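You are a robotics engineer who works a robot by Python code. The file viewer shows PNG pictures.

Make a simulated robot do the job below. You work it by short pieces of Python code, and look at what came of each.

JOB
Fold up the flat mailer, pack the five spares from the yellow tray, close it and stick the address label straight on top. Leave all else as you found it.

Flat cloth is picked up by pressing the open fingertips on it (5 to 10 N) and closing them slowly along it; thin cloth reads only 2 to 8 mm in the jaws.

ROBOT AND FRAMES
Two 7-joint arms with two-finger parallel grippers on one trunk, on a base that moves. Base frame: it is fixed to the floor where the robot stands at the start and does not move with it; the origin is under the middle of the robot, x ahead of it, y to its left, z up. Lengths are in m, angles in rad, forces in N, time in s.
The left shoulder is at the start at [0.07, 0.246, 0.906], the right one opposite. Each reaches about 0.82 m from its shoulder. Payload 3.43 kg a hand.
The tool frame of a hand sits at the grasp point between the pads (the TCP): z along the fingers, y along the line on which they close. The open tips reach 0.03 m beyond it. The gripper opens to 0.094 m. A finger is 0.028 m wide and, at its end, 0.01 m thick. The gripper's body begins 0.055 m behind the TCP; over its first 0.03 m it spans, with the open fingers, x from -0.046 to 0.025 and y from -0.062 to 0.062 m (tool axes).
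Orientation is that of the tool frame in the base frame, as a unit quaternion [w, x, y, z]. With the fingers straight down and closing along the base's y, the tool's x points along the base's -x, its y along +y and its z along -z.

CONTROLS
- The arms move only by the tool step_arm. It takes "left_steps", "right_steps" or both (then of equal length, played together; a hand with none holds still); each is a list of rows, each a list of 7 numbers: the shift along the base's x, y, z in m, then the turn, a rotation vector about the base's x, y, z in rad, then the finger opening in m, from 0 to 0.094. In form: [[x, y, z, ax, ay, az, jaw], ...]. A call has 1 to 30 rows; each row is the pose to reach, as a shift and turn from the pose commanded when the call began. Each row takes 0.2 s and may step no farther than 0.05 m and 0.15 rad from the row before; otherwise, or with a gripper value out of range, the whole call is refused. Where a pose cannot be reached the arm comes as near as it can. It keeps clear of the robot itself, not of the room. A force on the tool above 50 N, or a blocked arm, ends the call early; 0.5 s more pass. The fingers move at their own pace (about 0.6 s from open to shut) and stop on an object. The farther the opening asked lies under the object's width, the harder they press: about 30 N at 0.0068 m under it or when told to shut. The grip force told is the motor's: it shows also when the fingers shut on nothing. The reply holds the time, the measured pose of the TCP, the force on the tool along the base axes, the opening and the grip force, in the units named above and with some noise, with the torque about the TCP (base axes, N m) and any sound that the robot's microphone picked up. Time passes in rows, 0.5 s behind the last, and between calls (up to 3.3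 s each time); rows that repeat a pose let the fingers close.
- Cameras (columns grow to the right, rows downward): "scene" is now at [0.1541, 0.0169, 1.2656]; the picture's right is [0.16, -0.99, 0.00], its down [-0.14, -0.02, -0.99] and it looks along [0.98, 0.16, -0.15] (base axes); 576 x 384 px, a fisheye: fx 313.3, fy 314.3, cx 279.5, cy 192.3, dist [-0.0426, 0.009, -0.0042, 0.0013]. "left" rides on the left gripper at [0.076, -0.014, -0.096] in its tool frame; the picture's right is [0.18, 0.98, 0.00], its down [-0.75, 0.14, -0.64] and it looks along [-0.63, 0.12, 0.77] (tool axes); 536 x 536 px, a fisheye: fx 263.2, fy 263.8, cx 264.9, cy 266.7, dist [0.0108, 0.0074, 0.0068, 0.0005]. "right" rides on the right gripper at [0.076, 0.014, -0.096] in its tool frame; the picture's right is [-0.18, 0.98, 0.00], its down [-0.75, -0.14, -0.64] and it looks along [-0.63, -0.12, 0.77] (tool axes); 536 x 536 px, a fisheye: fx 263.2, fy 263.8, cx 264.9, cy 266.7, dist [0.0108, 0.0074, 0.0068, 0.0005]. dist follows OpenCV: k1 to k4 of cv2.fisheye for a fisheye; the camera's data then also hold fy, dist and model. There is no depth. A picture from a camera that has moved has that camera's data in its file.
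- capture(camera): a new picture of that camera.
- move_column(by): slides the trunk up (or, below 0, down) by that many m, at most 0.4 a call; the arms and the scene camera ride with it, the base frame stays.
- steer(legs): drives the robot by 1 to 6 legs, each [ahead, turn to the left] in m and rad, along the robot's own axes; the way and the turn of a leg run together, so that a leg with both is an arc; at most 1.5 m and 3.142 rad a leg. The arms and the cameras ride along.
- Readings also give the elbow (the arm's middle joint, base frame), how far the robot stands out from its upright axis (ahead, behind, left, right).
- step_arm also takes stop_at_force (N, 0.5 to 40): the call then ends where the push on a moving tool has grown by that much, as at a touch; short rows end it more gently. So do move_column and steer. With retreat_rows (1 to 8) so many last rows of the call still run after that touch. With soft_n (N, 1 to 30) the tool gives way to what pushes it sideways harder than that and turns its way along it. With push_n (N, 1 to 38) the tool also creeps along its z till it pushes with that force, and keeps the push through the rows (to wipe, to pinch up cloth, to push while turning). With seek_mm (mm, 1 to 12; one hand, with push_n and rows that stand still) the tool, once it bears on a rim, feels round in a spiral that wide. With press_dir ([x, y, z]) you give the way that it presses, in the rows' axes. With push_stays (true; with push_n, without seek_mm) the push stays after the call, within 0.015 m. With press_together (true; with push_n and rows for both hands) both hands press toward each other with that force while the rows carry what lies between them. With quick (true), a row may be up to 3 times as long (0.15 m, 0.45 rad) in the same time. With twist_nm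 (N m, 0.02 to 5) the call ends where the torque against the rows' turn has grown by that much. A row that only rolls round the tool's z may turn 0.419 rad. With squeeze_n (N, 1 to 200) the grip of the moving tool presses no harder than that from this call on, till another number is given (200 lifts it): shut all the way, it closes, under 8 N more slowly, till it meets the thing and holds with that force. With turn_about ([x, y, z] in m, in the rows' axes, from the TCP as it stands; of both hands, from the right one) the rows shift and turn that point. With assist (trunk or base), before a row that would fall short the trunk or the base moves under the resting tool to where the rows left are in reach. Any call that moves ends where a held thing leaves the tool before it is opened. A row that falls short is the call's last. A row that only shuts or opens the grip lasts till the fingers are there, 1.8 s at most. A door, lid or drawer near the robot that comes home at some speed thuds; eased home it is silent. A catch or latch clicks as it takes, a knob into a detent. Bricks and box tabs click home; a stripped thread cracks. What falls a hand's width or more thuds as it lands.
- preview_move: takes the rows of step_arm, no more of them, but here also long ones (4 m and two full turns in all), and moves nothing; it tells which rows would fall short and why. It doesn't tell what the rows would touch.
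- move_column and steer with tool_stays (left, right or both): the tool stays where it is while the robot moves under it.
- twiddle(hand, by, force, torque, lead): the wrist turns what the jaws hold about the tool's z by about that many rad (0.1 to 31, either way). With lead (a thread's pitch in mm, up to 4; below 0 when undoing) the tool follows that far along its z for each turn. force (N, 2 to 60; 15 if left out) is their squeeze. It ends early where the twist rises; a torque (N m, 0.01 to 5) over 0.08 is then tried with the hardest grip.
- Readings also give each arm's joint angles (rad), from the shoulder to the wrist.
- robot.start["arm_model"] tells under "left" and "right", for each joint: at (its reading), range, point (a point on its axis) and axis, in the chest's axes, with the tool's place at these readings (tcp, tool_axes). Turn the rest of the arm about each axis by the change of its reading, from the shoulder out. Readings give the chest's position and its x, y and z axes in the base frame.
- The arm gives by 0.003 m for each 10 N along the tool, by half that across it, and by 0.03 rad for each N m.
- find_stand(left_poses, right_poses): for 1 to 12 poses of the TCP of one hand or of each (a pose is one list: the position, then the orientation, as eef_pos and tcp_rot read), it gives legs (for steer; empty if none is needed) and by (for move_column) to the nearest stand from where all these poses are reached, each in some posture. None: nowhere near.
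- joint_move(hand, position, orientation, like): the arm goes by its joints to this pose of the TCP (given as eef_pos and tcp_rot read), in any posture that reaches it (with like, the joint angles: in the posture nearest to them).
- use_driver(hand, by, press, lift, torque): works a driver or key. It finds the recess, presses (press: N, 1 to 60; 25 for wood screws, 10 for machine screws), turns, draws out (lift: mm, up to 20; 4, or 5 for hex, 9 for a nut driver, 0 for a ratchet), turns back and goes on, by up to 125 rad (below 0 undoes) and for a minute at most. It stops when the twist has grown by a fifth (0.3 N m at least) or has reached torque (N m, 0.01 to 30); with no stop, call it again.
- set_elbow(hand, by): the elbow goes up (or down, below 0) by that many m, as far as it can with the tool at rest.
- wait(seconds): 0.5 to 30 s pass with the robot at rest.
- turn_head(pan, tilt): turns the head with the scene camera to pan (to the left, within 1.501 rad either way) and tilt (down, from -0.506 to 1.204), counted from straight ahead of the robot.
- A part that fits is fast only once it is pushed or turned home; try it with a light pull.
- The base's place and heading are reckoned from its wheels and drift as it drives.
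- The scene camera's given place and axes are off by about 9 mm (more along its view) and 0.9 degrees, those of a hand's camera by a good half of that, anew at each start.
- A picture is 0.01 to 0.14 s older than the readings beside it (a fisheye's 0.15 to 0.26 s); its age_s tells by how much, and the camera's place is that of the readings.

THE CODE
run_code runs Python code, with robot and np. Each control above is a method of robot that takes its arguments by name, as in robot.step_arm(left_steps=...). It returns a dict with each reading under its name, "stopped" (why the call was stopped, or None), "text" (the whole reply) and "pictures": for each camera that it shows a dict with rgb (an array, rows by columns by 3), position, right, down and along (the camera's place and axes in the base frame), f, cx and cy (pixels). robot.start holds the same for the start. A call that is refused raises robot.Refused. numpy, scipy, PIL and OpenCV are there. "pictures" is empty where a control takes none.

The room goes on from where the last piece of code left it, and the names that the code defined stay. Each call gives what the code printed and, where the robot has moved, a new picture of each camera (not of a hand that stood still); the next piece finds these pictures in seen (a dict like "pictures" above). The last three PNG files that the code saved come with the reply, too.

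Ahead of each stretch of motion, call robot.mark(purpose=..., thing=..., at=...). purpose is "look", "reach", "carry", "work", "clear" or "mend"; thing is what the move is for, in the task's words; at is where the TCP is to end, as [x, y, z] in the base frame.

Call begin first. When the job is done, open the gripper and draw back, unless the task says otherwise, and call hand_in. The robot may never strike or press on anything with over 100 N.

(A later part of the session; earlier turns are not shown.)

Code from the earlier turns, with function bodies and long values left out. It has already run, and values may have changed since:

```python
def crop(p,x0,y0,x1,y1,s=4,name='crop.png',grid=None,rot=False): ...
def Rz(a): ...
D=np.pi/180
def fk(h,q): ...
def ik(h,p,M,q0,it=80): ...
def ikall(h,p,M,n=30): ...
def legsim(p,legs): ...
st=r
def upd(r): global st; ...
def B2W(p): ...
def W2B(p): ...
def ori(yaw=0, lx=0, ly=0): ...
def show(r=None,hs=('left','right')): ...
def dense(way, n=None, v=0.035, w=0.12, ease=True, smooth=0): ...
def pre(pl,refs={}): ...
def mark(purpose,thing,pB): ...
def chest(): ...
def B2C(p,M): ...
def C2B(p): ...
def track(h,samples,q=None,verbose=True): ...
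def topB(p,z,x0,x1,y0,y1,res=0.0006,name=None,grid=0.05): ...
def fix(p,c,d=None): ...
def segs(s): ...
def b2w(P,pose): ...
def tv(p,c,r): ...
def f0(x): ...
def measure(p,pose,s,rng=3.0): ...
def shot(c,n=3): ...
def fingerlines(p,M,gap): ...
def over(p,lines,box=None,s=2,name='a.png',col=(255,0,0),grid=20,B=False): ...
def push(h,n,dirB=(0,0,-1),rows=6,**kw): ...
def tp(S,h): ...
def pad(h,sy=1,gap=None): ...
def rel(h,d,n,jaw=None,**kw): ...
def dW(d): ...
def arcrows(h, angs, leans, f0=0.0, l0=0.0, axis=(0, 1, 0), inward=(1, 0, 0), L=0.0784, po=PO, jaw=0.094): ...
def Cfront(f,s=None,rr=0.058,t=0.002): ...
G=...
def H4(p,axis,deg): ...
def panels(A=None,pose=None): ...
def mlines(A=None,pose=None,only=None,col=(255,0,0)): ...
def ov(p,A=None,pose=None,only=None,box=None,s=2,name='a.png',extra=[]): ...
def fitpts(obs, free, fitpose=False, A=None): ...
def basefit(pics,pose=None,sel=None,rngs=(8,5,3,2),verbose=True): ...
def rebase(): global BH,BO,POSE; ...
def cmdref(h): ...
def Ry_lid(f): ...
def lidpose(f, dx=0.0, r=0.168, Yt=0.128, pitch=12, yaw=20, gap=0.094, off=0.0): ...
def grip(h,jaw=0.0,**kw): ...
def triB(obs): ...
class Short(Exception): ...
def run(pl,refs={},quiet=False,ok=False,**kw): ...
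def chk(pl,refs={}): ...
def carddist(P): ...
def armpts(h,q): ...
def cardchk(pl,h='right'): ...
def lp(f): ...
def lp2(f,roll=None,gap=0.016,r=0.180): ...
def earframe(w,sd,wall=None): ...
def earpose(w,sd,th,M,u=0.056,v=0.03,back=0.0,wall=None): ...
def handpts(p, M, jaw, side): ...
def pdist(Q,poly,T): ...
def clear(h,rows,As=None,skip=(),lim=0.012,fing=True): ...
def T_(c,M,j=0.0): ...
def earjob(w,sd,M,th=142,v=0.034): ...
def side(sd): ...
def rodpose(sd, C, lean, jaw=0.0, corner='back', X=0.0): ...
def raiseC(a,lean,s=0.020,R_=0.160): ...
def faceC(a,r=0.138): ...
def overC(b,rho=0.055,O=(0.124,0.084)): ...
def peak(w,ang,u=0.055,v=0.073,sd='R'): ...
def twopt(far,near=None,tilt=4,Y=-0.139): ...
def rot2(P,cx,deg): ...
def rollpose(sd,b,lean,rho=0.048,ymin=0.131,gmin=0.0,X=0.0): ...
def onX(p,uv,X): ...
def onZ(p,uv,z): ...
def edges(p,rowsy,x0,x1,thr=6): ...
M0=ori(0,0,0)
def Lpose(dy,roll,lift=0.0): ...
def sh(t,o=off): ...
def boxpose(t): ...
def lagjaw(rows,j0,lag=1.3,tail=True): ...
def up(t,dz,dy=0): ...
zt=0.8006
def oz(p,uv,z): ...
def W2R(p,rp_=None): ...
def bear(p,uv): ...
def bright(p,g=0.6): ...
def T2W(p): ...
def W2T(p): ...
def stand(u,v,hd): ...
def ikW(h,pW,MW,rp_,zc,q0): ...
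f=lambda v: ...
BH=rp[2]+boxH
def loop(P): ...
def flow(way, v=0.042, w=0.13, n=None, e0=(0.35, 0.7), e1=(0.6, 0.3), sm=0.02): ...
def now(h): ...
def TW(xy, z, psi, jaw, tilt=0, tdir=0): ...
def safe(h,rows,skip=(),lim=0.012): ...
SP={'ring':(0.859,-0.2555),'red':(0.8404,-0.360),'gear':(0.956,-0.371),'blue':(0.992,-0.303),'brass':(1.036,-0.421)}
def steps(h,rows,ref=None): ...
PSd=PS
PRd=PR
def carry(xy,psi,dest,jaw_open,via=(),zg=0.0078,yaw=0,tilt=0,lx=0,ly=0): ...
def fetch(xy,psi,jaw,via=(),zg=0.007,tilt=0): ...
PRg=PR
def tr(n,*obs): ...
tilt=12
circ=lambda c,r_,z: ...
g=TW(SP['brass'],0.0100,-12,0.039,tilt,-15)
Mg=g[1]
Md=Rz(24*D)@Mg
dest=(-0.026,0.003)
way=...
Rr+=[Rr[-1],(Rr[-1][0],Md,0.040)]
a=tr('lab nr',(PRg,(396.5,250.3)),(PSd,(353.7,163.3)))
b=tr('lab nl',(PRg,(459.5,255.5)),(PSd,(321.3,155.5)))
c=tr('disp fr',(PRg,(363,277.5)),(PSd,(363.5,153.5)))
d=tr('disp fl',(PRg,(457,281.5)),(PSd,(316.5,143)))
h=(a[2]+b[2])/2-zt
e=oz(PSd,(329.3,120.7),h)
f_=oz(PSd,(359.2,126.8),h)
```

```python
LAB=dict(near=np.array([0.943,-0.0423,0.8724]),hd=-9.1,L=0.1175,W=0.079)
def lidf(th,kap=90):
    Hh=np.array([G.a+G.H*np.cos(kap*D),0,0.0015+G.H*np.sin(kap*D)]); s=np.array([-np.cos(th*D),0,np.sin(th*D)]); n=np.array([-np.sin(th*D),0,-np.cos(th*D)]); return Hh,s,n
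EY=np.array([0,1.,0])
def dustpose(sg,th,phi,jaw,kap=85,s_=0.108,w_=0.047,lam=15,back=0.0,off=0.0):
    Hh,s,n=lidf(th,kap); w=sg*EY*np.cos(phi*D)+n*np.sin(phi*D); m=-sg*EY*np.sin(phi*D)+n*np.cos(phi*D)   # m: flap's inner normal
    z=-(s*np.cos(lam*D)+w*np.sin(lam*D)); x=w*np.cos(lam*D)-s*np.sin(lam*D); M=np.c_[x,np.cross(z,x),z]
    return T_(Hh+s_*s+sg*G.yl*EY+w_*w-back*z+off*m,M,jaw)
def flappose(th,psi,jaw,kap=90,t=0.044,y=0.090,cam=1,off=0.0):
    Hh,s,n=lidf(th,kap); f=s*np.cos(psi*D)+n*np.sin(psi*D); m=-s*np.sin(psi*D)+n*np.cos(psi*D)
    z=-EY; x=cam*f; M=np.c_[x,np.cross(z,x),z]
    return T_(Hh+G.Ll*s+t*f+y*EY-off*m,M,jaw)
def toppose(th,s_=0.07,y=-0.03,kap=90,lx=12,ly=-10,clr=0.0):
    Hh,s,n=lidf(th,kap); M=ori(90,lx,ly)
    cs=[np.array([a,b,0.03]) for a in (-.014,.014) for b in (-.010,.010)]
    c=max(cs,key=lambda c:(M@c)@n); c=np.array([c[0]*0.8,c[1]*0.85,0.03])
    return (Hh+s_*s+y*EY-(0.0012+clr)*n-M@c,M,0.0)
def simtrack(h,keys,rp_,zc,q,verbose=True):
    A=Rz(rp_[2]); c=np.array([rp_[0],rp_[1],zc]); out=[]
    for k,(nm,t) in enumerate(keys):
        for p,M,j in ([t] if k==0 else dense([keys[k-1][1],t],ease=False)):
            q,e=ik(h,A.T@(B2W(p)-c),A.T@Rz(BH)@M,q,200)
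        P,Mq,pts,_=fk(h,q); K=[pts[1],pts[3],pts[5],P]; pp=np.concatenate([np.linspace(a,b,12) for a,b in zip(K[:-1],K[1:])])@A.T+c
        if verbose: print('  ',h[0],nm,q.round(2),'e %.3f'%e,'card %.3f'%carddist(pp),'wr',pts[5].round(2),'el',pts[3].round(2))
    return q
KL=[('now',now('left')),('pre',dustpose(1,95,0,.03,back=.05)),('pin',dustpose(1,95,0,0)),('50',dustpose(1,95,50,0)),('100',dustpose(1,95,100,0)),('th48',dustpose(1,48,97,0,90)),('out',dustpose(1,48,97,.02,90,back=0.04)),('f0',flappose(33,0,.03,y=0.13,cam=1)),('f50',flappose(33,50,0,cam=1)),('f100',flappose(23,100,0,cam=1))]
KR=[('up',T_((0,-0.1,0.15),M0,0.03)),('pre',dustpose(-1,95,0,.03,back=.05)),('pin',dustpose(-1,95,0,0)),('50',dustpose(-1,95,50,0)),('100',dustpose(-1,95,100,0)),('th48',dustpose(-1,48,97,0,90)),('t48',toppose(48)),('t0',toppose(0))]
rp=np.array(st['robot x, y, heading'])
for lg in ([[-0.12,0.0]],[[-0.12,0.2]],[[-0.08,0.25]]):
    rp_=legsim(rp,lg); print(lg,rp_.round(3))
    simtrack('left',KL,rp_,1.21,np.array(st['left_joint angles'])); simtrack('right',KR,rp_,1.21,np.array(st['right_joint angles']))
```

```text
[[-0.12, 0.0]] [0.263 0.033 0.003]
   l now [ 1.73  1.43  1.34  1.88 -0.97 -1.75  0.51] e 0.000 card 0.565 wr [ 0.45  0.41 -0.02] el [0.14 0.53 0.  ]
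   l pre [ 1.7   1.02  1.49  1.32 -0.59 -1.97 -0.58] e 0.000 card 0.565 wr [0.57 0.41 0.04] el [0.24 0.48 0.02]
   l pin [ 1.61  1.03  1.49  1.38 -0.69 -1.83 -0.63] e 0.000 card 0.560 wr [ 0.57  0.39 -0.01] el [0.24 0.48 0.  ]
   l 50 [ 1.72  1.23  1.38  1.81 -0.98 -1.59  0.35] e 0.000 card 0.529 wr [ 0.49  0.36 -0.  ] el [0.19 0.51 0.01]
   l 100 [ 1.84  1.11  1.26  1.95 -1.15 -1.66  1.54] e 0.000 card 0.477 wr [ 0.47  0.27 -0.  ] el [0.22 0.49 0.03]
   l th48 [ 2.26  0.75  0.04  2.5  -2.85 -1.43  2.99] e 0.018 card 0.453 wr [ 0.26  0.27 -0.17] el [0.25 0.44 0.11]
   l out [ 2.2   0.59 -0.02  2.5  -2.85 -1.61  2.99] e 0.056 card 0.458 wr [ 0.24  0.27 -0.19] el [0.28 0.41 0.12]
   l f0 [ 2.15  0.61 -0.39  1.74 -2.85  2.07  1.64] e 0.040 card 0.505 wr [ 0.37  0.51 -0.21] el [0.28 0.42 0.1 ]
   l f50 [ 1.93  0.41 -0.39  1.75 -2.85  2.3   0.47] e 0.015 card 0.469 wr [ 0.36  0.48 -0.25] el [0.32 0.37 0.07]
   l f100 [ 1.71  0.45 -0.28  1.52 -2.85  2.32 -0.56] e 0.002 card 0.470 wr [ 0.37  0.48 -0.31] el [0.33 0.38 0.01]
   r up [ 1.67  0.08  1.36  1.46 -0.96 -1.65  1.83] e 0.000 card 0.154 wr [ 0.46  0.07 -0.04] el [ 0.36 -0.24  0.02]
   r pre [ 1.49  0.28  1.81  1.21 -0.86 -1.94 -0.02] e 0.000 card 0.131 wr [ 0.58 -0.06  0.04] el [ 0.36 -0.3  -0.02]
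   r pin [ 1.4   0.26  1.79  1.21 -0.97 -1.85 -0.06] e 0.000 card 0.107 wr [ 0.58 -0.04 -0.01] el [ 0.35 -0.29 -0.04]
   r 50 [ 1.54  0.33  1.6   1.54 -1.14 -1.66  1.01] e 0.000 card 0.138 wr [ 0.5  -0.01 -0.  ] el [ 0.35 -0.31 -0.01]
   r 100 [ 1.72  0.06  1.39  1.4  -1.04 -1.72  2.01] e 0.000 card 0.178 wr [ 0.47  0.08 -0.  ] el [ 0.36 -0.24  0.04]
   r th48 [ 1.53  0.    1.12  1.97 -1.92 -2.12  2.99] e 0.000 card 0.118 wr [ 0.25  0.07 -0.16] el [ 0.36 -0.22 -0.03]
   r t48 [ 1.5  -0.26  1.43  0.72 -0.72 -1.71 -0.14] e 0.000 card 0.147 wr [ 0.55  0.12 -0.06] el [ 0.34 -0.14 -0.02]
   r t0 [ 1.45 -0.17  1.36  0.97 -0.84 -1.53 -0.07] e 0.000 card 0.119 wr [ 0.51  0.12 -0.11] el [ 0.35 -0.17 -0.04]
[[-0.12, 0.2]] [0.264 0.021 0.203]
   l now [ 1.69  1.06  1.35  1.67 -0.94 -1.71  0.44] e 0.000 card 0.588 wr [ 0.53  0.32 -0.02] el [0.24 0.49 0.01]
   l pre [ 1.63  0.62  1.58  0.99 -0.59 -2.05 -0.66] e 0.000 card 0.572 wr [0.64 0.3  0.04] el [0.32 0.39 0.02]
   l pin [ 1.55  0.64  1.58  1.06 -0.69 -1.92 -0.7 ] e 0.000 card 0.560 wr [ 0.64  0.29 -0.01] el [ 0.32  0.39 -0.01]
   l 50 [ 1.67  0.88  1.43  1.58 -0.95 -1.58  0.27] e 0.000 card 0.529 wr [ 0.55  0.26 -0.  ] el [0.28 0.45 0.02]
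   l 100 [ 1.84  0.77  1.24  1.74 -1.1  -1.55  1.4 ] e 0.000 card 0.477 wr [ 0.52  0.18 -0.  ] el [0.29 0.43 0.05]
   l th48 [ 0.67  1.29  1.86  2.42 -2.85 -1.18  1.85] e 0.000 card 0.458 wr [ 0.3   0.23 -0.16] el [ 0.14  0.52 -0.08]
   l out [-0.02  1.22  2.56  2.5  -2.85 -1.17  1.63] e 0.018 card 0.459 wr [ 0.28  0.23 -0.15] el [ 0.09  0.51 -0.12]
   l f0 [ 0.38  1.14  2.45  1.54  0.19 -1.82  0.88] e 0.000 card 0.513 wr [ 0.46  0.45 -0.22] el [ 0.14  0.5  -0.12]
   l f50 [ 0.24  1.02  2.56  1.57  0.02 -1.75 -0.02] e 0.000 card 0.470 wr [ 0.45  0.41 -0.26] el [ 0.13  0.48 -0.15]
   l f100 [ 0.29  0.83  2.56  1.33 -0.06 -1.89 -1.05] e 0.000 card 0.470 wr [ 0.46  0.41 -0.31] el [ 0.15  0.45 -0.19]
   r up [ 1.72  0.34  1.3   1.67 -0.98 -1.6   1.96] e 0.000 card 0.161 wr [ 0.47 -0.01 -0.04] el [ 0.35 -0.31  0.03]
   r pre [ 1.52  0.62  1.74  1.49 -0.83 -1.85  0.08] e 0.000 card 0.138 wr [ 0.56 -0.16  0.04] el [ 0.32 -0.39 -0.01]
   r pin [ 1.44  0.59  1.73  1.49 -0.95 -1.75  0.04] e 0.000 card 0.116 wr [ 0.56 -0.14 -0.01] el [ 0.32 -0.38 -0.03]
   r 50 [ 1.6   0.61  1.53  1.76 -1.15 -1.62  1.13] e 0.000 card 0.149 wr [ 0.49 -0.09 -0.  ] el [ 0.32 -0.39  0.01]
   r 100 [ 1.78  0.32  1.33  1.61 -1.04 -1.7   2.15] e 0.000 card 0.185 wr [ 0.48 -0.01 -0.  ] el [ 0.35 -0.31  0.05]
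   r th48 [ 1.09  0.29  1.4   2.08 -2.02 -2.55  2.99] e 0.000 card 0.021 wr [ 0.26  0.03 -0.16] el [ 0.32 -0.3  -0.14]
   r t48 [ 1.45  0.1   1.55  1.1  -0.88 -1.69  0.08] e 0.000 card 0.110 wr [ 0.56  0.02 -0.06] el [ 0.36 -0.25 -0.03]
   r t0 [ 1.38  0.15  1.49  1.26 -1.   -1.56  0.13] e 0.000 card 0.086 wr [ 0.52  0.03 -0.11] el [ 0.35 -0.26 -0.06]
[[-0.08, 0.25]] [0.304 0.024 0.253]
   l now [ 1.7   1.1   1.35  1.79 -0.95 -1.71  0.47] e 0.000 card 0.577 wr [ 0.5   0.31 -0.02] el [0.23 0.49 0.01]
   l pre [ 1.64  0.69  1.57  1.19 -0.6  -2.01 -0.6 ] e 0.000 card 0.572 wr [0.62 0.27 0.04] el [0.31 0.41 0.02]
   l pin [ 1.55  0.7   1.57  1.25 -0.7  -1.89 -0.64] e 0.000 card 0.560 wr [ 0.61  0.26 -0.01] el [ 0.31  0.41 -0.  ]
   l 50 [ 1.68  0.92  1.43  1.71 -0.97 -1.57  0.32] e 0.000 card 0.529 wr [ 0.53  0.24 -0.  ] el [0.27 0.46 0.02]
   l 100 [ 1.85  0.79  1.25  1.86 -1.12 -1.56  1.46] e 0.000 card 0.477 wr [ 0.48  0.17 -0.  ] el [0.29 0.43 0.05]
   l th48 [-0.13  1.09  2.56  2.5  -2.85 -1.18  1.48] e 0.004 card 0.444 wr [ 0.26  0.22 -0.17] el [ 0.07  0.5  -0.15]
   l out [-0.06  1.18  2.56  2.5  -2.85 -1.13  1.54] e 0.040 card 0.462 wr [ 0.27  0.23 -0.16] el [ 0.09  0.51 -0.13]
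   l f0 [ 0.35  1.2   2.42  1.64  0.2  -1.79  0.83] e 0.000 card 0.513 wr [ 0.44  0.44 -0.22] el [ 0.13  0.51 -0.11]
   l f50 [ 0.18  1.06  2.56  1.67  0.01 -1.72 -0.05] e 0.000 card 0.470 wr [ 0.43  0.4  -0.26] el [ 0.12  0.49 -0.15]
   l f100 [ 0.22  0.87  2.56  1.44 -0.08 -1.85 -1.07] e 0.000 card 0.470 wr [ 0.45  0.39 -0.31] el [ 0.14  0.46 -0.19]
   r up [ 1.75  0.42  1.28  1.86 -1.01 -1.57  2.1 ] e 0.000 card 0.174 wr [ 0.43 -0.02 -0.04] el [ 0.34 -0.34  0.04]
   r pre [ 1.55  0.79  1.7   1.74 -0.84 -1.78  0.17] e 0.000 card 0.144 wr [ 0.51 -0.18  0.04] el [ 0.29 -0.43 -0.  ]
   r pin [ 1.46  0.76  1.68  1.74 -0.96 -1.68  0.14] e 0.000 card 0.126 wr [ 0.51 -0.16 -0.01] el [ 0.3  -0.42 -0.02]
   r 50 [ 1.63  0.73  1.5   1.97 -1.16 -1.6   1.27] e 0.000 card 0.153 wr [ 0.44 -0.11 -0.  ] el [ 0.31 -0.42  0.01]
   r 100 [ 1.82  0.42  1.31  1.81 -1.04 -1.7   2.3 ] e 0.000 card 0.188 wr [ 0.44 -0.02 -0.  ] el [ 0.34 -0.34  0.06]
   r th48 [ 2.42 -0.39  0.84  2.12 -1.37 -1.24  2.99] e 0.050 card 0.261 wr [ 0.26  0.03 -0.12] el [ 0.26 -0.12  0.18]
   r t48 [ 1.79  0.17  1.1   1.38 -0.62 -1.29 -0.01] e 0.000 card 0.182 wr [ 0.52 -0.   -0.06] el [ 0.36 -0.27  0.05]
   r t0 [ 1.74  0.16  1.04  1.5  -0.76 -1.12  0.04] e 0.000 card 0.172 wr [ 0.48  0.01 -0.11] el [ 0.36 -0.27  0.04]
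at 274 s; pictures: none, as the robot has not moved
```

```python
import functools
dp=functools.partial(dustpose,w_=0.055,lam=5,s_=0.106)
def KLs(cam): return [('now',now('left')),('pre',dp(1,95,0,.03,back=.05)),('pin',dp(1,95,0,0)),('100',dp(1,95,100,0)),('th58',dp(1,58,96,0,90)),('out',dp(1,58,96,.02,90,back=0.04)),('mid',T_((-0.05,0.19,0.2),ori(-45*cam if cam<0 else 0,-10,40),0.03)),('f0',flappose(33,0,.03,y=0.13,cam=cam)),('f50',flappose(33,50,0,cam=cam)),('f100',flappose(23,100,0,cam=cam))]
KR=[('up',T_((0,-0.1,0.15),M0,0.03)),('pre',dp(-1,95,0,.03,back=.05)),('pin',dp(-1,95,0,0)),('100',dp(-1,95,100,0)),('th58',dp(-1,58,96,0,90)),('out',dp(-1,58,96,0,90,back=.04)),('t58',toppose(58)),('t0',toppose(0))]
for lg in ([[-0.06,0.0]],[[-0.11,0.0]],[[-0.10,0.12]]):
    rp_=legsim(rp,lg); print(lg,rp_.round(3))
    simtrack('left',KLs(1),rp_,1.21,np.array(st['left_joint angles'])); simtrack('right',KR,rp_,1.21,np.array(st['right_joint angles']))
rp_=legsim(rp,[[-0.11,0]]); simtrack('left',KLs(-1),rp_,1.21,np.array(st['left_joint angles']))
```

```text
[[-0.06, 0.0]] [0.323 0.034 0.003]
   l now [ 1.73  1.63  1.34  2.1  -1.   -1.78  0.56] e 0.000 card 0.536 wr [ 0.39  0.41 -0.02] el [ 0.08  0.54 -0.  ]
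   l pre [ 1.77  1.18  1.45  1.68 -0.69 -2.03 -0.36] e 0.000 card 0.536 wr [0.51 0.37 0.04] el [0.21 0.5  0.02]
   l pin [ 1.67  1.19  1.43  1.71 -0.82 -1.89 -0.43] e 0.000 card 0.536 wr [ 0.51  0.36 -0.01] el [0.2  0.5  0.01]
   l 100 [ 1.88  1.2   1.23  2.08 -0.95 -1.8   1.6 ] e 0.000 card 0.480 wr [0.44 0.28 0.  ] el [0.2  0.51 0.03]
   l th58 [ 0.14  1.64  2.56  2.5  -2.03 -1.17  1.6 ] e 0.054 card 0.479 wr [ 0.3   0.29 -0.11] el [0.09 0.54 0.01]
   l out [ 0.29  1.74  2.56  2.5  -1.68 -1.17  1.44] e 0.081 card 0.487 wr [ 0.31  0.31 -0.07] el [0.08 0.53 0.04]
   l mid [ 0.05  2.42  2.36  2.17  0.37 -0.99 -0.53] e 0.000 card 0.536 wr [ 0.3   0.5  -0.04] el [0.08 0.45 0.2 ]
   l f0 [-0.23  1.85  2.44  1.87  0.77 -1.74  0.14] e 0.000 card 0.513 wr [ 0.3   0.52 -0.22] el [0.11 0.53 0.06]
   l f50 [-0.16  1.67  2.41  1.89  0.55 -1.56 -0.76] e 0.000 card 0.470 wr [ 0.3   0.48 -0.26] el [0.09 0.54 0.01]
   l f100 [-0.13  1.4   2.46  1.69  0.35 -1.59 -1.67] e 0.000 card 0.470 wr [ 0.32  0.48 -0.31] el [ 0.08  0.53 -0.07]
   r up [ 1.69  0.12  1.35  1.69 -0.99 -1.62  2.  ] e 0.000 card 0.159 wr [ 0.4   0.07 -0.04] el [ 0.36 -0.25  0.03]
   r pre [ 1.53  0.3   1.74  1.44 -0.81 -2.07  0.26] e 0.000 card 0.139 wr [ 0.52 -0.02  0.04] el [ 0.35 -0.3  -0.01]
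   r pin [ 1.43  0.3   1.73  1.46 -0.94 -1.99  0.22] e 0.000 card 0.113 wr [ 0.52 -0.01 -0.01] el [ 0.35 -0.3  -0.03]
   r 100 [ 1.76  0.11  1.38  1.54 -0.85 -1.71  2.07] e 0.000 card 0.186 wr [0.44 0.07 0.  ] el [ 0.36 -0.25  0.05]
   r th58 [ 1.92 -0.06  1.12  2.08 -1.57 -1.62  2.84] e 0.000 card 0.190 wr [ 0.25  0.06 -0.09] el [ 0.34 -0.2   0.09]
   r out [ 2.   -0.06  1.2   2.15 -1.45 -1.67  2.88] e 0.000 card 0.217 wr [ 0.22  0.06 -0.06] el [ 0.34 -0.2   0.11]
   r t58 [ 1.48 -0.12  1.51  1.09 -0.85 -1.69  0.08] e 0.000 card 0.118 wr [ 0.5   0.12 -0.06] el [ 0.35 -0.18 -0.03]
   r t0 [ 1.4  -0.06  1.43  1.28 -1.   -1.53  0.15] e 0.000 card 0.091 wr [ 0.45  0.12 -0.11] el [ 0.35 -0.2  -0.05]
[[-0.11, 0.0]] [0.273 0.033 0.003]
   l now [ 1.73  1.46  1.34  1.92 -0.98 -1.75  0.52] e 0.000 card 0.560 wr [ 0.44  0.41 -0.02] el [0.13 0.53 0.  ]
   l pre [ 1.73  1.01  1.47  1.43 -0.69 -2.04 -0.44] e 0.000 card 0.560 wr [0.56 0.37 0.04] el [0.25 0.48 0.03]
   l pin [ 1.64  1.03  1.46  1.47 -0.8  -1.9  -0.5 ] e 0.000 card 0.560 wr [ 0.56  0.36 -0.01] el [0.24 0.48 0.01]
   l 100 [ 1.89  1.06  1.2   1.87 -0.92 -1.74  1.5 ] e 0.000 card 0.480 wr [0.49 0.28 0.  ] el [0.23 0.49 0.04]
   l th58 [ 1.66  1.55  1.1   2.5  -2.13 -1.26  1.68] e 0.012 card 0.467 wr [ 0.31  0.28 -0.09] el [ 0.1   0.54 -0.01]
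   l out [ 0.33  1.58  2.56  2.5  -1.84 -1.34  1.58] e 0.041 card 0.472 wr [ 0.31  0.29 -0.06] el [ 0.1   0.54 -0.01]
   l mid [ 0.6   1.93  2.22  2.03 -0.32 -1.16  0.2 ] e 0.000 card 0.560 wr [ 0.35  0.5  -0.04] el [0.04 0.53 0.08]
   l f0 [ 0.47  1.61  2.    1.74  0.55 -1.71  0.42] e 0.000 card 0.513 wr [ 0.35  0.52 -0.22] el [ 0.09  0.54 -0.01]
   l f50 [ 0.44  1.52  1.97  1.76  0.45 -1.56 -0.57] e 0.000 card 0.470 wr [ 0.35  0.48 -0.26] el [ 0.1   0.53 -0.03]
   l f100 [ 0.38  1.32  2.02  1.55  0.39 -1.62 -1.59] e 0.000 card 0.470 wr [ 0.37  0.48 -0.31] el [ 0.12  0.52 -0.09]
   r up [ 1.67  0.09  1.36  1.5  -0.96 -1.64  1.86] e 0.000 card 0.154 wr [ 0.45  0.07 -0.04] el [ 0.36 -0.24  0.02]
   r pre [ 1.54  0.19  1.75  1.17 -0.83 -2.1   0.11] e 0.000 card 0.143 wr [ 0.57 -0.02  0.04] el [ 0.36 -0.27 -0.  ]
   r pin [ 1.45  0.2   1.74  1.2  -0.95 -2.    0.07] e 0.000 card 0.116 wr [ 0.57 -0.01 -0.01] el [ 0.36 -0.27 -0.03]
   r 100 [ 1.73  0.05  1.38  1.32 -0.84 -1.74  1.93] e 0.000 card 0.178 wr [0.49 0.07 0.  ] el [ 0.36 -0.23  0.04]
   r th58 [ 1.87  0.01  1.11  1.98 -1.63 -1.56  2.66] e 0.000 card 0.185 wr [ 0.3   0.06 -0.09] el [ 0.35 -0.22  0.07]
   r out [ 1.95  0.02  1.17  2.06 -1.52 -1.62  2.71] e 0.000 card 0.213 wr [ 0.27  0.06 -0.06] el [ 0.34 -0.22  0.1 ]
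   r t58 [ 1.47 -0.26  1.54  0.73 -0.81 -1.77 -0.09] e 0.000 card 0.136 wr [ 0.55  0.12 -0.06] el [ 0.34 -0.14 -0.03]
   r t0 [ 1.39 -0.14  1.46  1.03 -0.94 -1.59  0.  ] e 0.000 card 0.101 wr [ 0.5   0.12 -0.11] el [ 0.35 -0.18 -0.05]
[[-0.1, 0.12]] [0.283 0.027 0.123]
   l now [ 1.72  1.27  1.33  1.84 -0.96 -1.72  0.49] e 0.000 card 0.571 wr [ 0.48  0.36 -0.02] el [0.18 0.51 0.01]
   l pre [ 1.7   0.82  1.5   1.32 -0.69 -2.04 -0.48] e 0.000 card 0.566 wr [0.59 0.31 0.04] el [0.29 0.44 0.03]
   l pin [ 1.61  0.84  1.5   1.36 -0.8  -1.92 -0.53] e 0.000 card 0.562 wr [ 0.59  0.3  -0.01] el [0.29 0.44 0.01]
   l 100 [ 1.89  0.88  1.18  1.78 -0.9  -1.68  1.44] e 0.000 card 0.480 wr [0.51 0.22 0.  ] el [0.27 0.45 0.05]
   l th58 [ 1.73  1.39  1.04  2.49 -2.15 -1.25  1.73] e 0.000 card 0.465 wr [ 0.31  0.25 -0.09] el [ 0.15  0.53 -0.  ]
   l out [ 1.24  1.44  1.67  2.5  -1.9  -1.38  1.6 ] e 0.024 card 0.469 wr [ 0.32  0.25 -0.06] el [ 0.14  0.53 -0.02]
   l mid [ 0.72  1.68  2.25  1.97 -0.49 -1.31  0.42] e 0.000 card 0.568 wr [ 0.4   0.46 -0.04] el [0.08 0.54 0.02]
   l f0 [ 0.53  1.44  2.07  1.68  0.41 -1.72  0.58] e 0.000 card 0.513 wr [ 0.4   0.48 -0.22] el [ 0.11  0.53 -0.05]
   l f50 [ 0.42  1.35  2.11  1.71  0.29 -1.58 -0.39] e 0.000 card 0.470 wr [ 0.39  0.44 -0.26] el [ 0.12  0.52 -0.07]
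   l f100 [ 0.33  1.14  2.24  1.49  0.18 -1.68 -1.38] e 0.000 card 0.470 wr [ 0.41  0.44 -0.31] el [ 0.13  0.5  -0.13]
   r up [ 1.7   0.25  1.32  1.66 -0.98 -1.61  1.97] e 0.000 card 0.160 wr [ 0.45  0.03 -0.04] el [ 0.36 -0.29  0.03]
   r pre [ 1.56  0.42  1.71  1.4  -0.8  -2.05  0.21] e 0.000 card 0.145 wr [ 0.56 -0.08  0.04] el [ 0.35 -0.34  0.  ]
   r pin [ 1.46  0.42  1.7   1.42 -0.92 -1.96  0.17] e 0.000 card 0.120 wr [ 0.55 -0.07 -0.01] el [ 0.35 -0.34 -0.03]
   r 100 [ 1.77  0.23  1.34  1.51 -0.85 -1.7   2.03] e 0.000 card 0.186 wr [0.49 0.02 0.  ] el [ 0.35 -0.28  0.05]
   r th58 [ 1.91  0.09  1.07  2.08 -1.59 -1.61  2.8 ] e 0.000 card 0.188 wr [ 0.29  0.03 -0.09] el [ 0.35 -0.25  0.08]
   r out [ 1.99  0.09  1.14  2.15 -1.47 -1.67  2.85] e 0.000 card 0.215 wr [ 0.27  0.04 -0.06] el [ 0.34 -0.24  0.11]
   r t58 [ 1.5  -0.01  1.5   1.04 -0.82 -1.68  0.04] e 0.000 card 0.122 wr [ 0.55  0.06 -0.06] el [ 0.36 -0.21 -0.02]
   r t0 [ 1.42  0.06  1.43  1.25 -0.97 -1.51  0.11] e 0.000 card 0.095 wr [ 0.5   0.06 -0.11] el [ 0.36 -0.23 -0.05]
   l now [ 1.73  1.46  1.34  1.92 -0.98 -1.75  0.52] e 0.000 card 0.560 wr [ 0.44  0.41 -0.02] el [0.13 0.53 0.  ]
   l pre [ 1.73  1.01  1.47  1.43 -0.69 -2.04 -0.44] e 0.000 card 0.560 wr [0.56 0.37 0.04] el [0.25 0.48 0.03]
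   l pin [ 1.64  1.03  1.46  1.47 -0.8  -1.9  -0.5 ] e 0.000 card 0.560 wr [ 0.56  0.36 -0.01] el [0.24 0.48 0.01]
   l 100 [ 1.89  1.06  1.2   1.87 -0.92 -1.74  1.5 ] e 0.000 card 0.480 wr [0.49 0.28 0.  ] el [0.23 0.49 0.04]
   l th58 [ 1.66  1.55  1.1   2.5  -2.13 -1.26  1.68] e 0.012 card 0.467 wr [ 0.31  0.28 -0.09] el [ 0.1   0.54 -0.01]
   l out [ 0.33  1.58  2.56  2.5  -1.84 -1.34  1.58] e 0.041 card 0.472 wr [ 0.31  0.29 -0.06] el [ 0.1   0.54 -0.01]
   l mid [ 0.54  1.95  2.27  2.03 -0.29 -1.14  0.95] e 0.000 card 0.560 wr [ 0.35  0.5  -0.04] el [0.04 0.52 0.08]
   l f0 [ 2.13  0.6  -0.42  1.76  1.66 -2.18  2.99] e 0.021 card 0.506 wr [ 0.35  0.51 -0.21] el [0.28 0.42 0.1 ]
   l f50 [ 1.98  0.56 -0.33  1.76  1.72 -2.16  2.09] e 0.000 card 0.470 wr [ 0.35  0.48 -0.26] el [0.3  0.41 0.07]
   l f100 [ 1.74  0.54 -0.22  1.55  1.82 -2.2   1.08] e 0.000 card 0.470 wr [ 0.37  0.48 -0.31] el [0.32 0.4  0.01]
at 274 s; pictures: none, as the robot has not moved
```

```python
def hor(hd,cam,pitch=0):
    # horizontal hand pointing along box-frame heading hd; cam=+1: camera to its left
    z=np.array([np.cos(hd*D)*np.cos(pitch*D),np.sin(hd*D)*np.cos(pitch*D),-np.sin(pitch*D)]); x=cam*np.array([-np.sin(hd*D),np.cos(hd*D),0]); return np.c_[x,np.cross(z,x),z]
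def labpick(cam=-1,dep=0.016,back=0,rel=0):
    hd=LAB['hd']-BH/D; u=np.array([np.cos(hd*D),np.sin(hd*D),0]); return T_(W2B(LAB['near'])+u*(dep-back),hor(hd+rel,cam),0.02)
def labput(cam=-1,rel=0): return T_((-0.042,-0.018,0.095),hor(rel,cam,7),0.0)
def best(h,t,rp_,zc,n=25):
    A=Rz(rp_[2]); c=np.array([rp_[0],rp_[1],zc]); out=[]
    for q in ikall(h,A.T@(B2W(t[0])-c),A.T@Rz(BH)@t[1],n):
        P,Mq,pts,_=fk(h,q); K=[pts[1],pts[3],pts[5],P]; pp=np.concatenate([np.linspace(a,b,12) for a,b in zip(K[:-1],K[1:])])@A.T+c
        out.append((round(float(carddist(pp)),3),q.round(2).tolist(),pts[3].round(2).tolist()))
    return sorted(out,reverse=True)
KR=[('up',T_((0,-0.1,0.15),M0,0.03)),('pre',dp(-1,95,0,.03,back=.05)),('pin',dp(-1,95,0,0)),('100',dp(-1,95,100,0)),('th58',dp(-1,58,96,0,90)),('out',dp(-1,58,96,0,90,back=.04)),('t58',toppose(58,lx=6)),('t0',toppose(0,lx=6))]
for lg in ([[-0.135,0.16]],):
    rp_=legsim(rp,lg); print(lg,rp_.round(3))
    simtrack('left',KLs(1),rp_,1.24,np.array(st['left_joint angles'])); simtrack('right',KR,rp_,1.24,np.array(st['right_joint angles']))
    for h in ('right','left'):
        for nm,t in (('pick',labpick(-1)),('put',labput(-1))):
            b=best(h,t,rp_,1.24); print(h,nm,len(b)); [print('    ',x) for x in b[:2]+[x for x in b if x[1][5]<0][:2]]
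```

```text
[[-0.135, 0.16]] [0.249 0.023 0.163]
   l now [ 1.66  1.08  1.31  1.63 -0.99 -1.62  0.39] e 0.000 card 0.588 wr [ 0.53  0.34 -0.05] el [0.23 0.49 0.01]
   l pre [ 1.63  0.61  1.5   1.03 -0.74 -1.99 -0.63] e 0.000 card 0.566 wr [0.64 0.28 0.01] el [0.32 0.39 0.01]
   l pin [ 1.55  0.62  1.49  1.06 -0.84 -1.87 -0.68] e 0.000 card 0.562 wr [ 0.64  0.28 -0.04] el [ 0.32  0.39 -0.01]
   l 100 [ 1.83  0.7   1.14  1.56 -0.91 -1.58  1.3 ] e 0.000 card 0.480 wr [ 0.55  0.2  -0.03] el [0.3  0.41 0.05]
   l th58 [ 1.71  1.18  1.    2.29 -2.21 -1.12  1.75] e 0.000 card 0.465 wr [ 0.36  0.23 -0.12] el [0.2 0.5 0. ]
   l out [ 1.78  1.28  1.01  2.42 -2.11 -1.2   1.72] e 0.000 card 0.465 wr [ 0.33  0.24 -0.09] el [0.18 0.52 0.01]
   l mid [ 1.86  1.43  1.06  1.79 -0.51 -1.27  0.36] e 0.000 card 0.568 wr [ 0.45  0.45 -0.07] el [0.14 0.53 0.  ]
   l f0 [ 1.44  1.18  0.99  1.45  0.67 -1.78  0.42] e 0.000 card 0.513 wr [ 0.45  0.47 -0.25] el [ 0.2   0.5  -0.03]
   l f50 [ 1.27  1.13  1.11  1.47  0.6  -1.65 -0.56] e 0.000 card 0.470 wr [ 0.44  0.43 -0.29] el [ 0.21  0.5  -0.06]
   l f100 [ 1.03  0.96  1.29  1.2   0.6  -1.75 -1.59] e 0.000 card 0.470 wr [ 0.46  0.42 -0.34] el [ 0.23  0.47 -0.1 ]
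   r up [ 1.65  0.26  1.29  1.55 -1.03 -1.56  1.87] e 0.000 card 0.169 wr [ 0.48  0.01 -0.07] el [ 0.36 -0.29  0.01]
   r pre [ 1.54  0.41  1.66  1.27 -0.86 -1.97  0.08] e 0.000 card 0.167 wr [ 0.59 -0.1   0.01] el [ 0.35 -0.33 -0.01]
   r pin [ 1.45  0.41  1.65  1.28 -0.97 -1.87  0.04] e 0.000 card 0.142 wr [ 0.58 -0.1  -0.04] el [ 0.35 -0.33 -0.03]
   r 100 [ 1.71  0.23  1.31  1.39 -0.9  -1.66  1.94] e 0.000 card 0.194 wr [ 0.52 -0.   -0.03] el [ 0.36 -0.28  0.03]
   r th58 [ 1.82  0.13  1.02  1.99 -1.7  -1.56  2.74] e 0.000 card 0.193 wr [ 0.33  0.02 -0.12] el [ 0.35 -0.26  0.06]
   r out [ 1.9   0.13  1.07  2.07 -1.59 -1.62  2.79] e 0.000 card 0.219 wr [ 0.3   0.03 -0.09] el [ 0.35 -0.26  0.08]
   r t58 [ 1.5   0.01  1.41  1.   -0.92 -1.53 -0.04] e 0.000 card 0.152 wr [ 0.56  0.04 -0.08] el [ 0.36 -0.22 -0.03]
   r t0 [ 1.43  0.06  1.33  1.2  -1.07 -1.37  0.05] e 0.000 card 0.125 wr [ 0.51  0.05 -0.14] el [ 0.36 -0.24 -0.05]
right pick 13
     (0.11, [1.43, -0.35, -0.11, 1.07, 0.3, 1.49, -2.2], [0.34, -0.15, -0.07])
     (0.1, [1.43, -0.28, 0.0, 1.07, 0.18, 1.53, -2.27], [0.34, -0.17, -0.07])
     (0.064, [1.4, -0.08, 0.31, 1.07, -2.31, -1.64, 1.65], [0.35, -0.21, -0.08])
     (0.026, [0.36, 0.08, 2.55, 1.07, 1.87, -0.96, 0.57], [0.19, -0.25, -0.26])
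right put 7
     (0.27, [-0.29, -0.37, 2.35, 1.4, 1.47, -1.09, 0.34], [0.01, -0.12, -0.26])
     (0.169, [0.19, -0.09, 1.86, 1.4, 2.37, -1.7, 0.53], [0.13, -0.19, -0.28])
     (0.27, [-0.29, -0.37, 2.35, 1.4, 1.47, -1.09, 0.34], [0.01, -0.12, -0.26])
     (0.169, [0.19, -0.09, 1.86, 1.4, 2.37, -1.7, 0.53], [0.13, -0.19, -0.28])
left pick 0
left put 16
     (0.325, [2.93, 2.56, -0.84, 2.05, 2.09, -0.93, -2.86], [0.04, 0.39, -0.25])
     (0.325, [2.93, 2.56, -0.84, 2.05, -1.55, 0.93, -0.21], [0.04, 0.39, -0.25])
     (0.325, [2.93, 2.56, -0.84, 2.05, 2.09, -0.93, -2.86], [0.04, 0.39, -0.25])
     (0.325, [1.69, -0.39, 0.19, 2.05, -1.99, -2.33, -0.75], [0.34, 0.13, 0.0])
at 274 s; pictures: none, as the robot has not moved
```

```python
p,M,j=now('right'); t=p+M[:,2]*0.03
Rr=flow([(p,M,j),T_((t[0]-0.004,t[1],0.07),M,j),T_((0.0,-0.03,0.125),ori(20,-4,0),0.035),T_((0.04,-0.12,0.19),ori(50,0,0),0.03)],v=0.042)
safe('right',Rr,skip=('base',),lim=0.008); chk({'right':Rr})
mark('clear','the packed mailer',Rr[-1][0])
r=run({'right':Rr})
PS=shot('scene'); PRi=shot('right'); crop(PS,140,180,300,300,6,'a.png')
```

```text
row 6 ['body-Flap 0.008']
row 7 ['body-Flap 0.004']
row 8 ['body-Flap 0.002']
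row 9 ['body-Flap 0.004']
right 10 rows; card: arm axis 0.119 hand 0.174 ikerr 0.0001 q end [ 1.64  0.22  1.51  1.82 -0.94 -1.83  1.28]
t 277.0 stopped: None
right tcp [ 0.039  -0.1202  0.2215] tip [ 0.0389 -0.1202  0.1915] z [-0.002 -0.001 -1.   ] y [-0.767  0.641  0.001] F [-0.  -0.2  0.1] M [ 0.02 -0.    0.  ] gap 0.0312 0.0
    q [1.623, 0.22, 1.522, 1.819, -0.946, -1.843, 1.285] elb [ 0.014 -0.453  0.427]
  >> right joints allow a turn about the tool's z of: [2.618, -4.887]
at 277 s; pictures: scene, right, a.png
```

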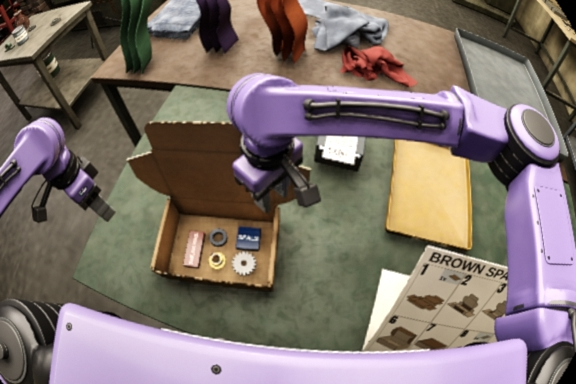

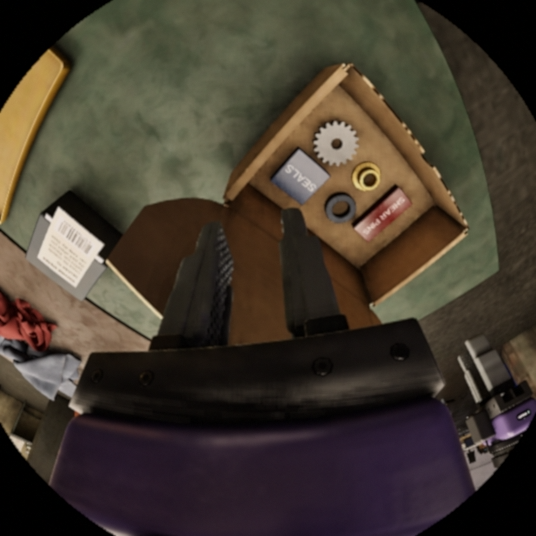

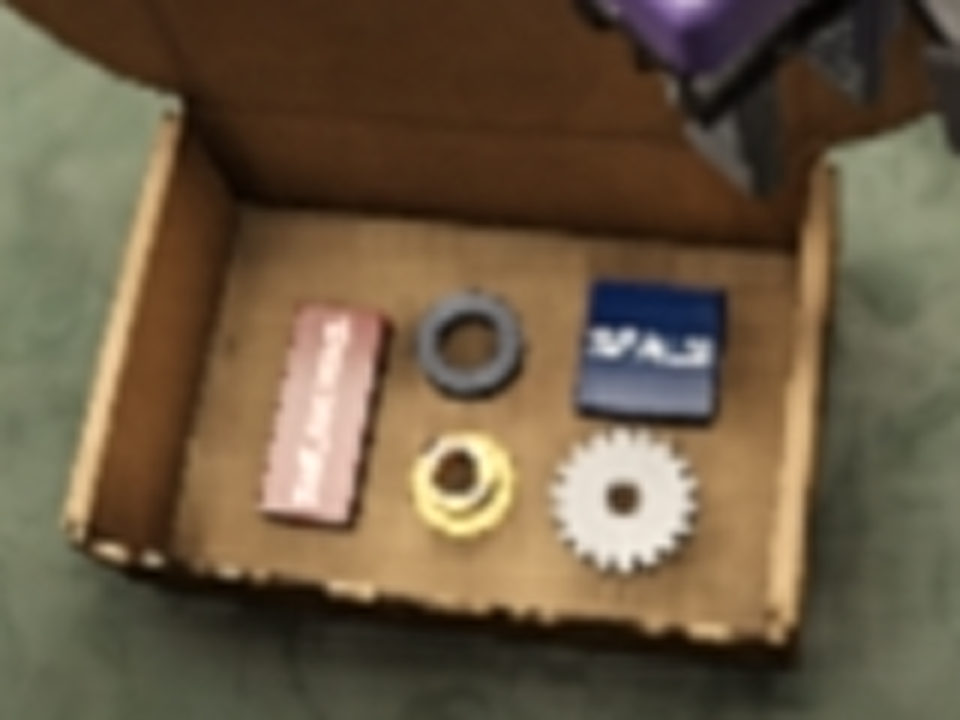

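```python
mark('reach','side flaps of the lid',dp(-1,95,0,0.03)[0])
r=upd(robot.steer(legs=[[-0.135,0.16]])); print(r['stopped'],r['robot x, y, heading'])
r=upd(robot.move_column(by=0.03)); show()
PS=shot('scene',5); PL=shot('left'); PR=shot('right')
ov(PS,box=(160,60,460,290),s=4,name='a.png'); ov(PL,s=2,name='b.png'); ov(PR,s=2,name='c.png')
```

```text
None [0.25, 0.0246, 0.164]
t 279.6 stopped: None
left tcp [-0.1997  0.2668  0.2245] tip [-0.1993  0.2647  0.1946] z [ 0.012 -0.071 -0.997] y [ 0.319  0.946 -0.064] F [ 0.4 -0.1 -1. ] M [-0.02 -0.05 -0.04] gap 0.04 0.0
    q [1.747, 1.848, 1.325, 2.3, -1.019, -1.829, 0.564] elb [-0.531  0.358  0.424]
right tcp [-0.105  -0.0665  0.2506] tip [-0.1051 -0.0666  0.2206] z [-0.002 -0.001 -1.   ] y [-0.861  0.508  0.001] F [-0.1 -1.3  0.9] M [0.01 0.03 0.02] gap 0.0312 0.1
    q [1.628, 0.222, 1.518, 1.82, -0.944, -1.84, 1.281] elb [-0.082 -0.4    0.459]
at 280 s; pictures: scene, right, left, a.png, b.png, c.png
```

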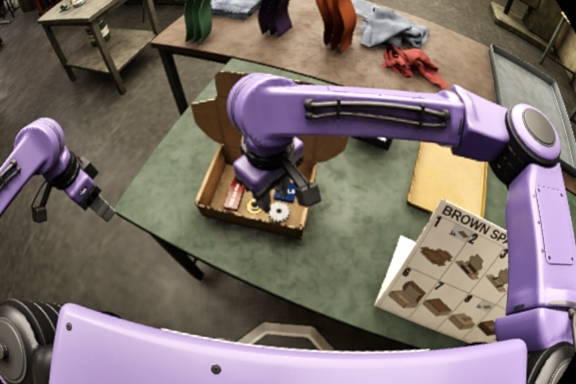

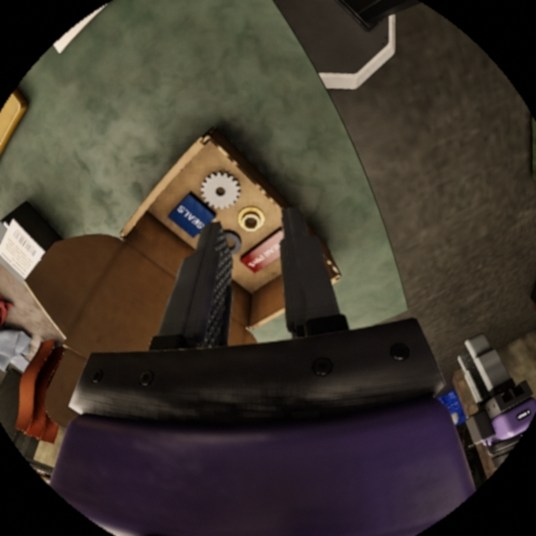

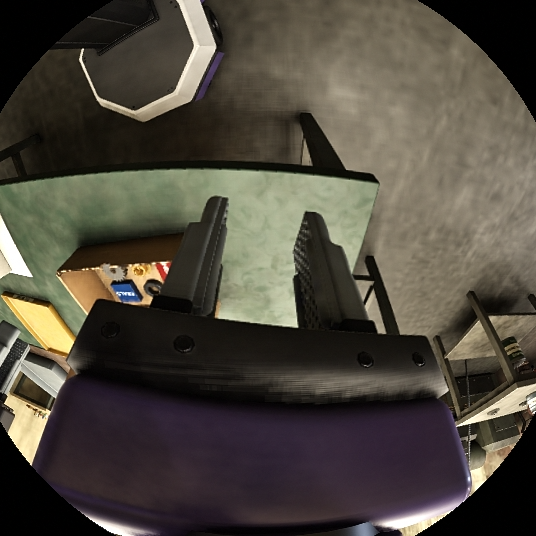

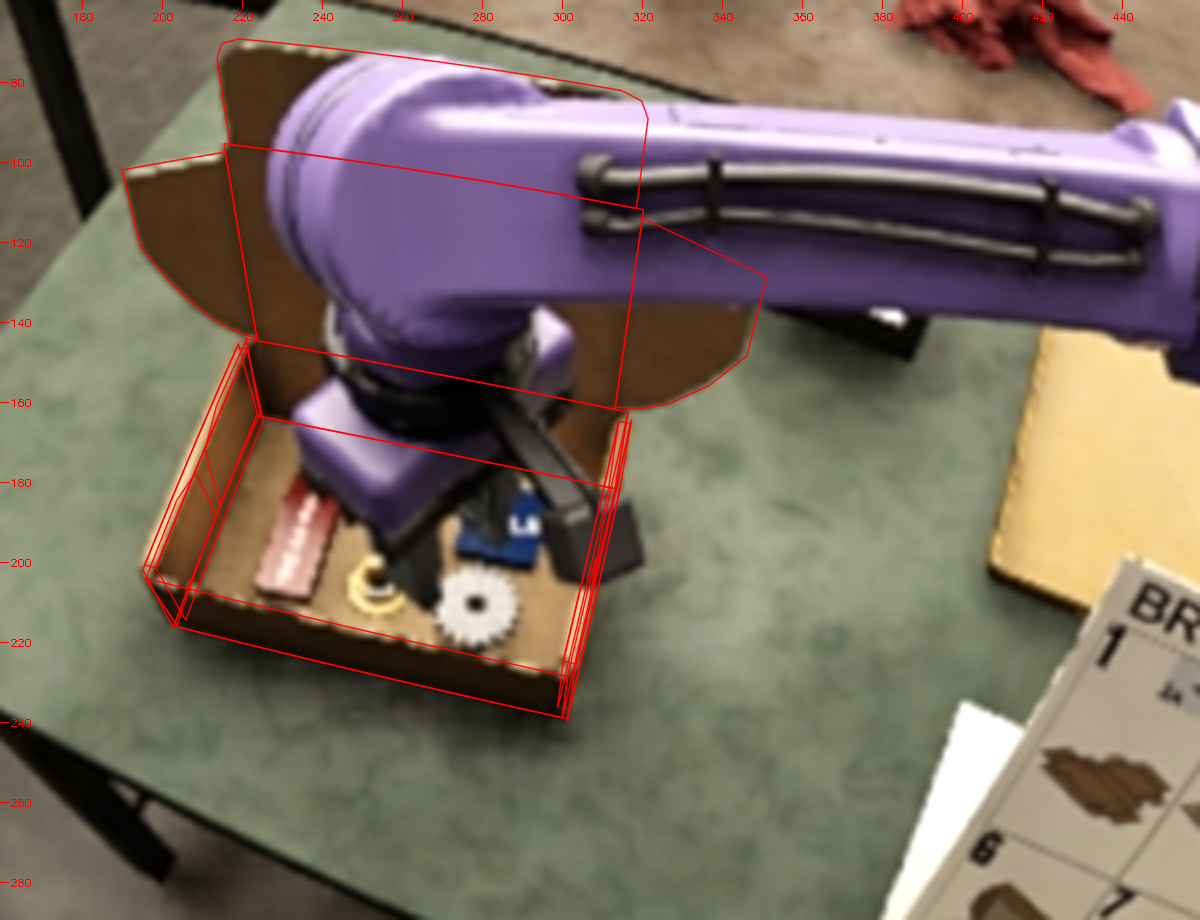

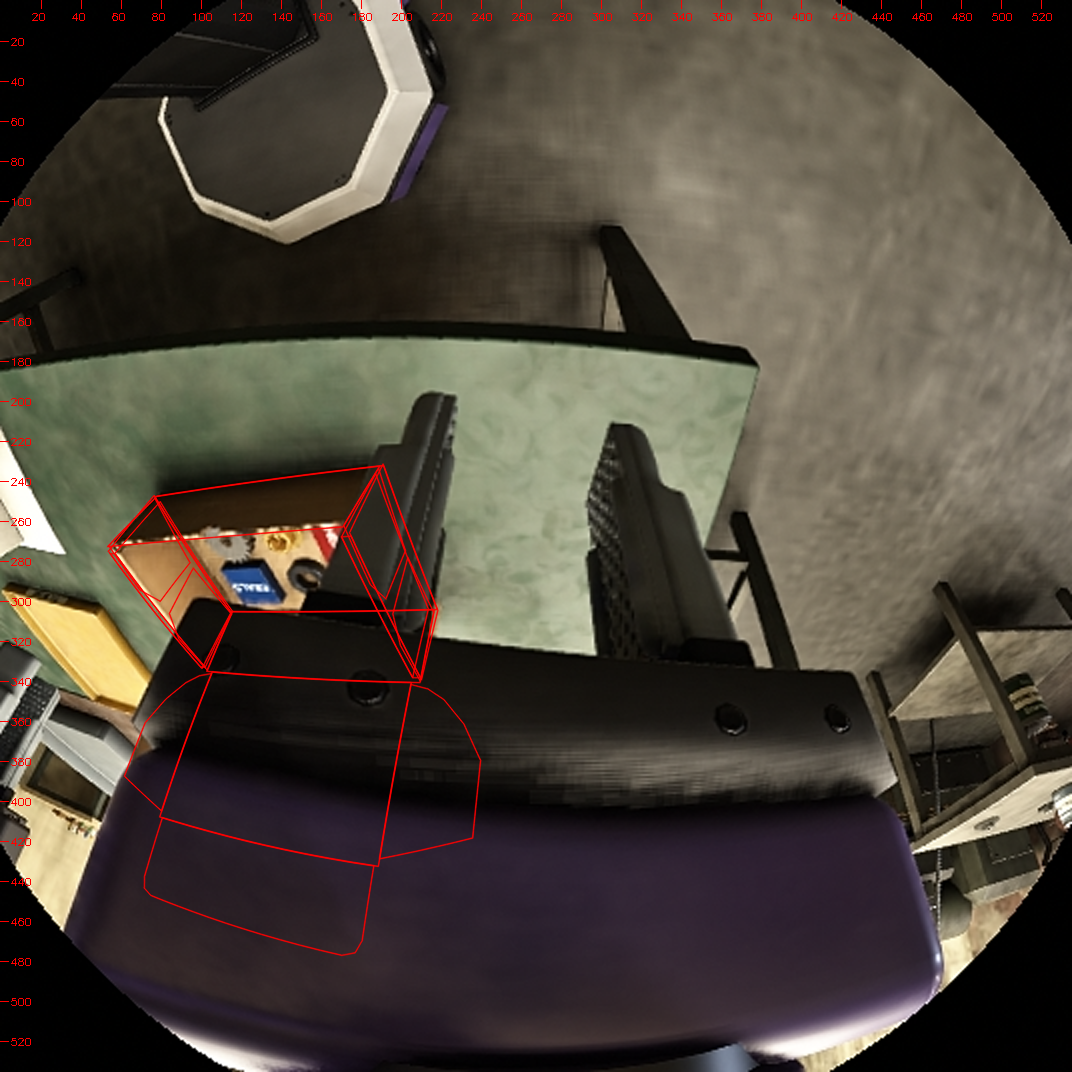

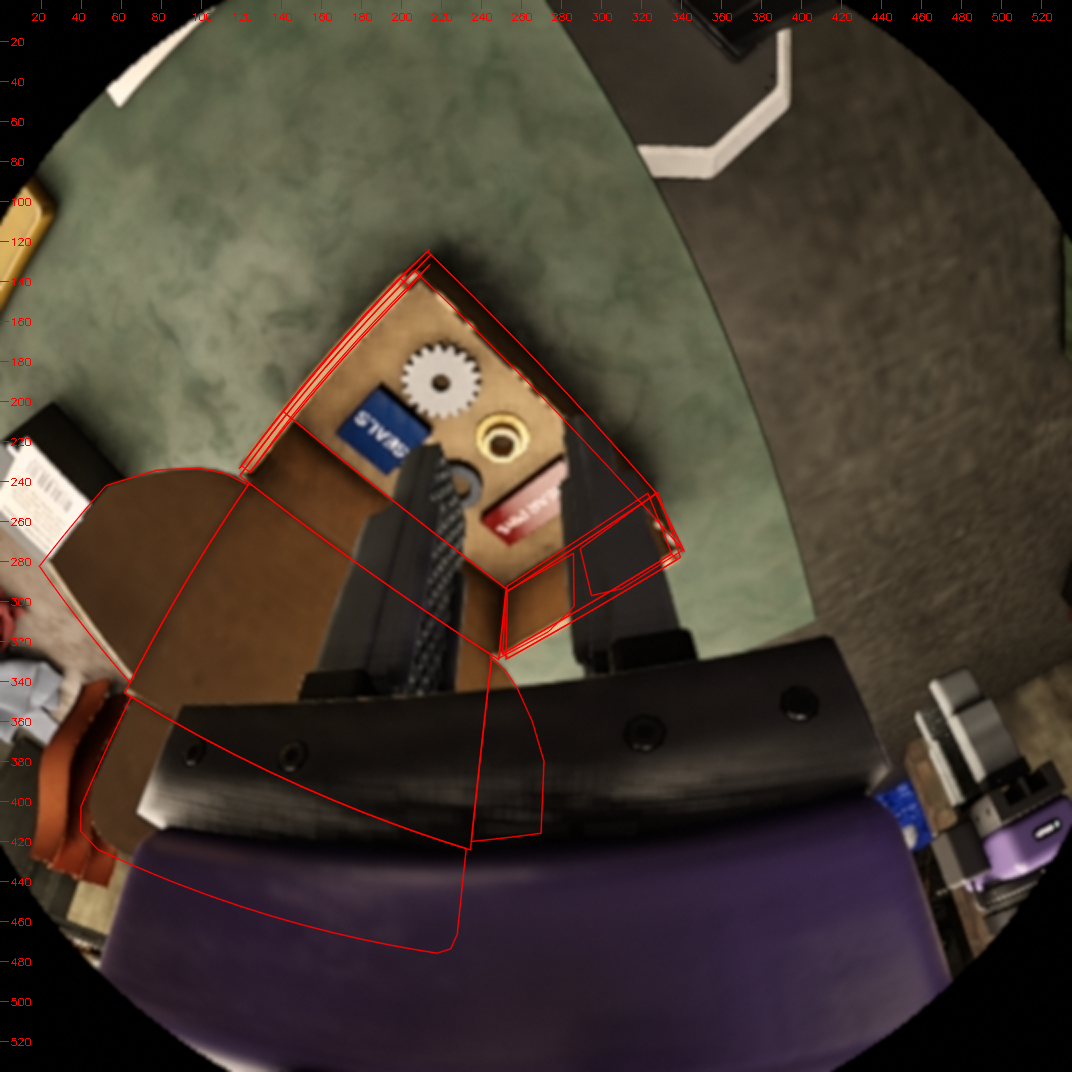

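```python
pL=dp(1,95,0,0.04,back=0.046); pR=dp(-1,95,0,0.04,back=0.046)
Rr=flow([now('right'),T_((-0.02,-0.165,0.245),ori(85,0,-3),0.04),up(pR,0.008,-0.008),pR],v=0.04)
Lr=flow([now('left'),T_((-0.02,0.20,0.245),ori(-75,0,4),0.04),up(pL,0.008,0.008),pL],v=0.04)
n=max(len(Rr),len(Lr))
Rr=flow([now('right'),T_((-0.02,-0.165,0.245),ori(85,0,-3),0.04),up(pR,0.008,-0.008),pR],n=n)
Lr=flow([now('left'),T_((-0.02,0.20,0.245),ori(-75,0,4),0.04),up(pL,0.008,0.008),pL],n=n)
safe('right',Rr,lim=0.015); safe('left',Lr,lim=0.015); print(steps('left',Lr),steps('right',Rr)); pl={'left':Lr,'right':Rr}; chk(pl)
```

```text
right 13 rows; card: arm axis 0.150 hand 0.131 ikerr 0.0002 q end [ 1.45  0.42  1.77  1.3  -0.91 -2.03  0.13]
left 13 rows; card: arm axis 0.566 hand 0.515 ikerr 0.0002 q end [ 1.65  0.61  1.44  1.04 -0.73 -1.94 -0.65]
(np.float64(0.040341295279609966), 0.12487267882124325) (np.float64(0.024605548747480003), 0.07616003183743843)
at 280 s; pictures: scene
```

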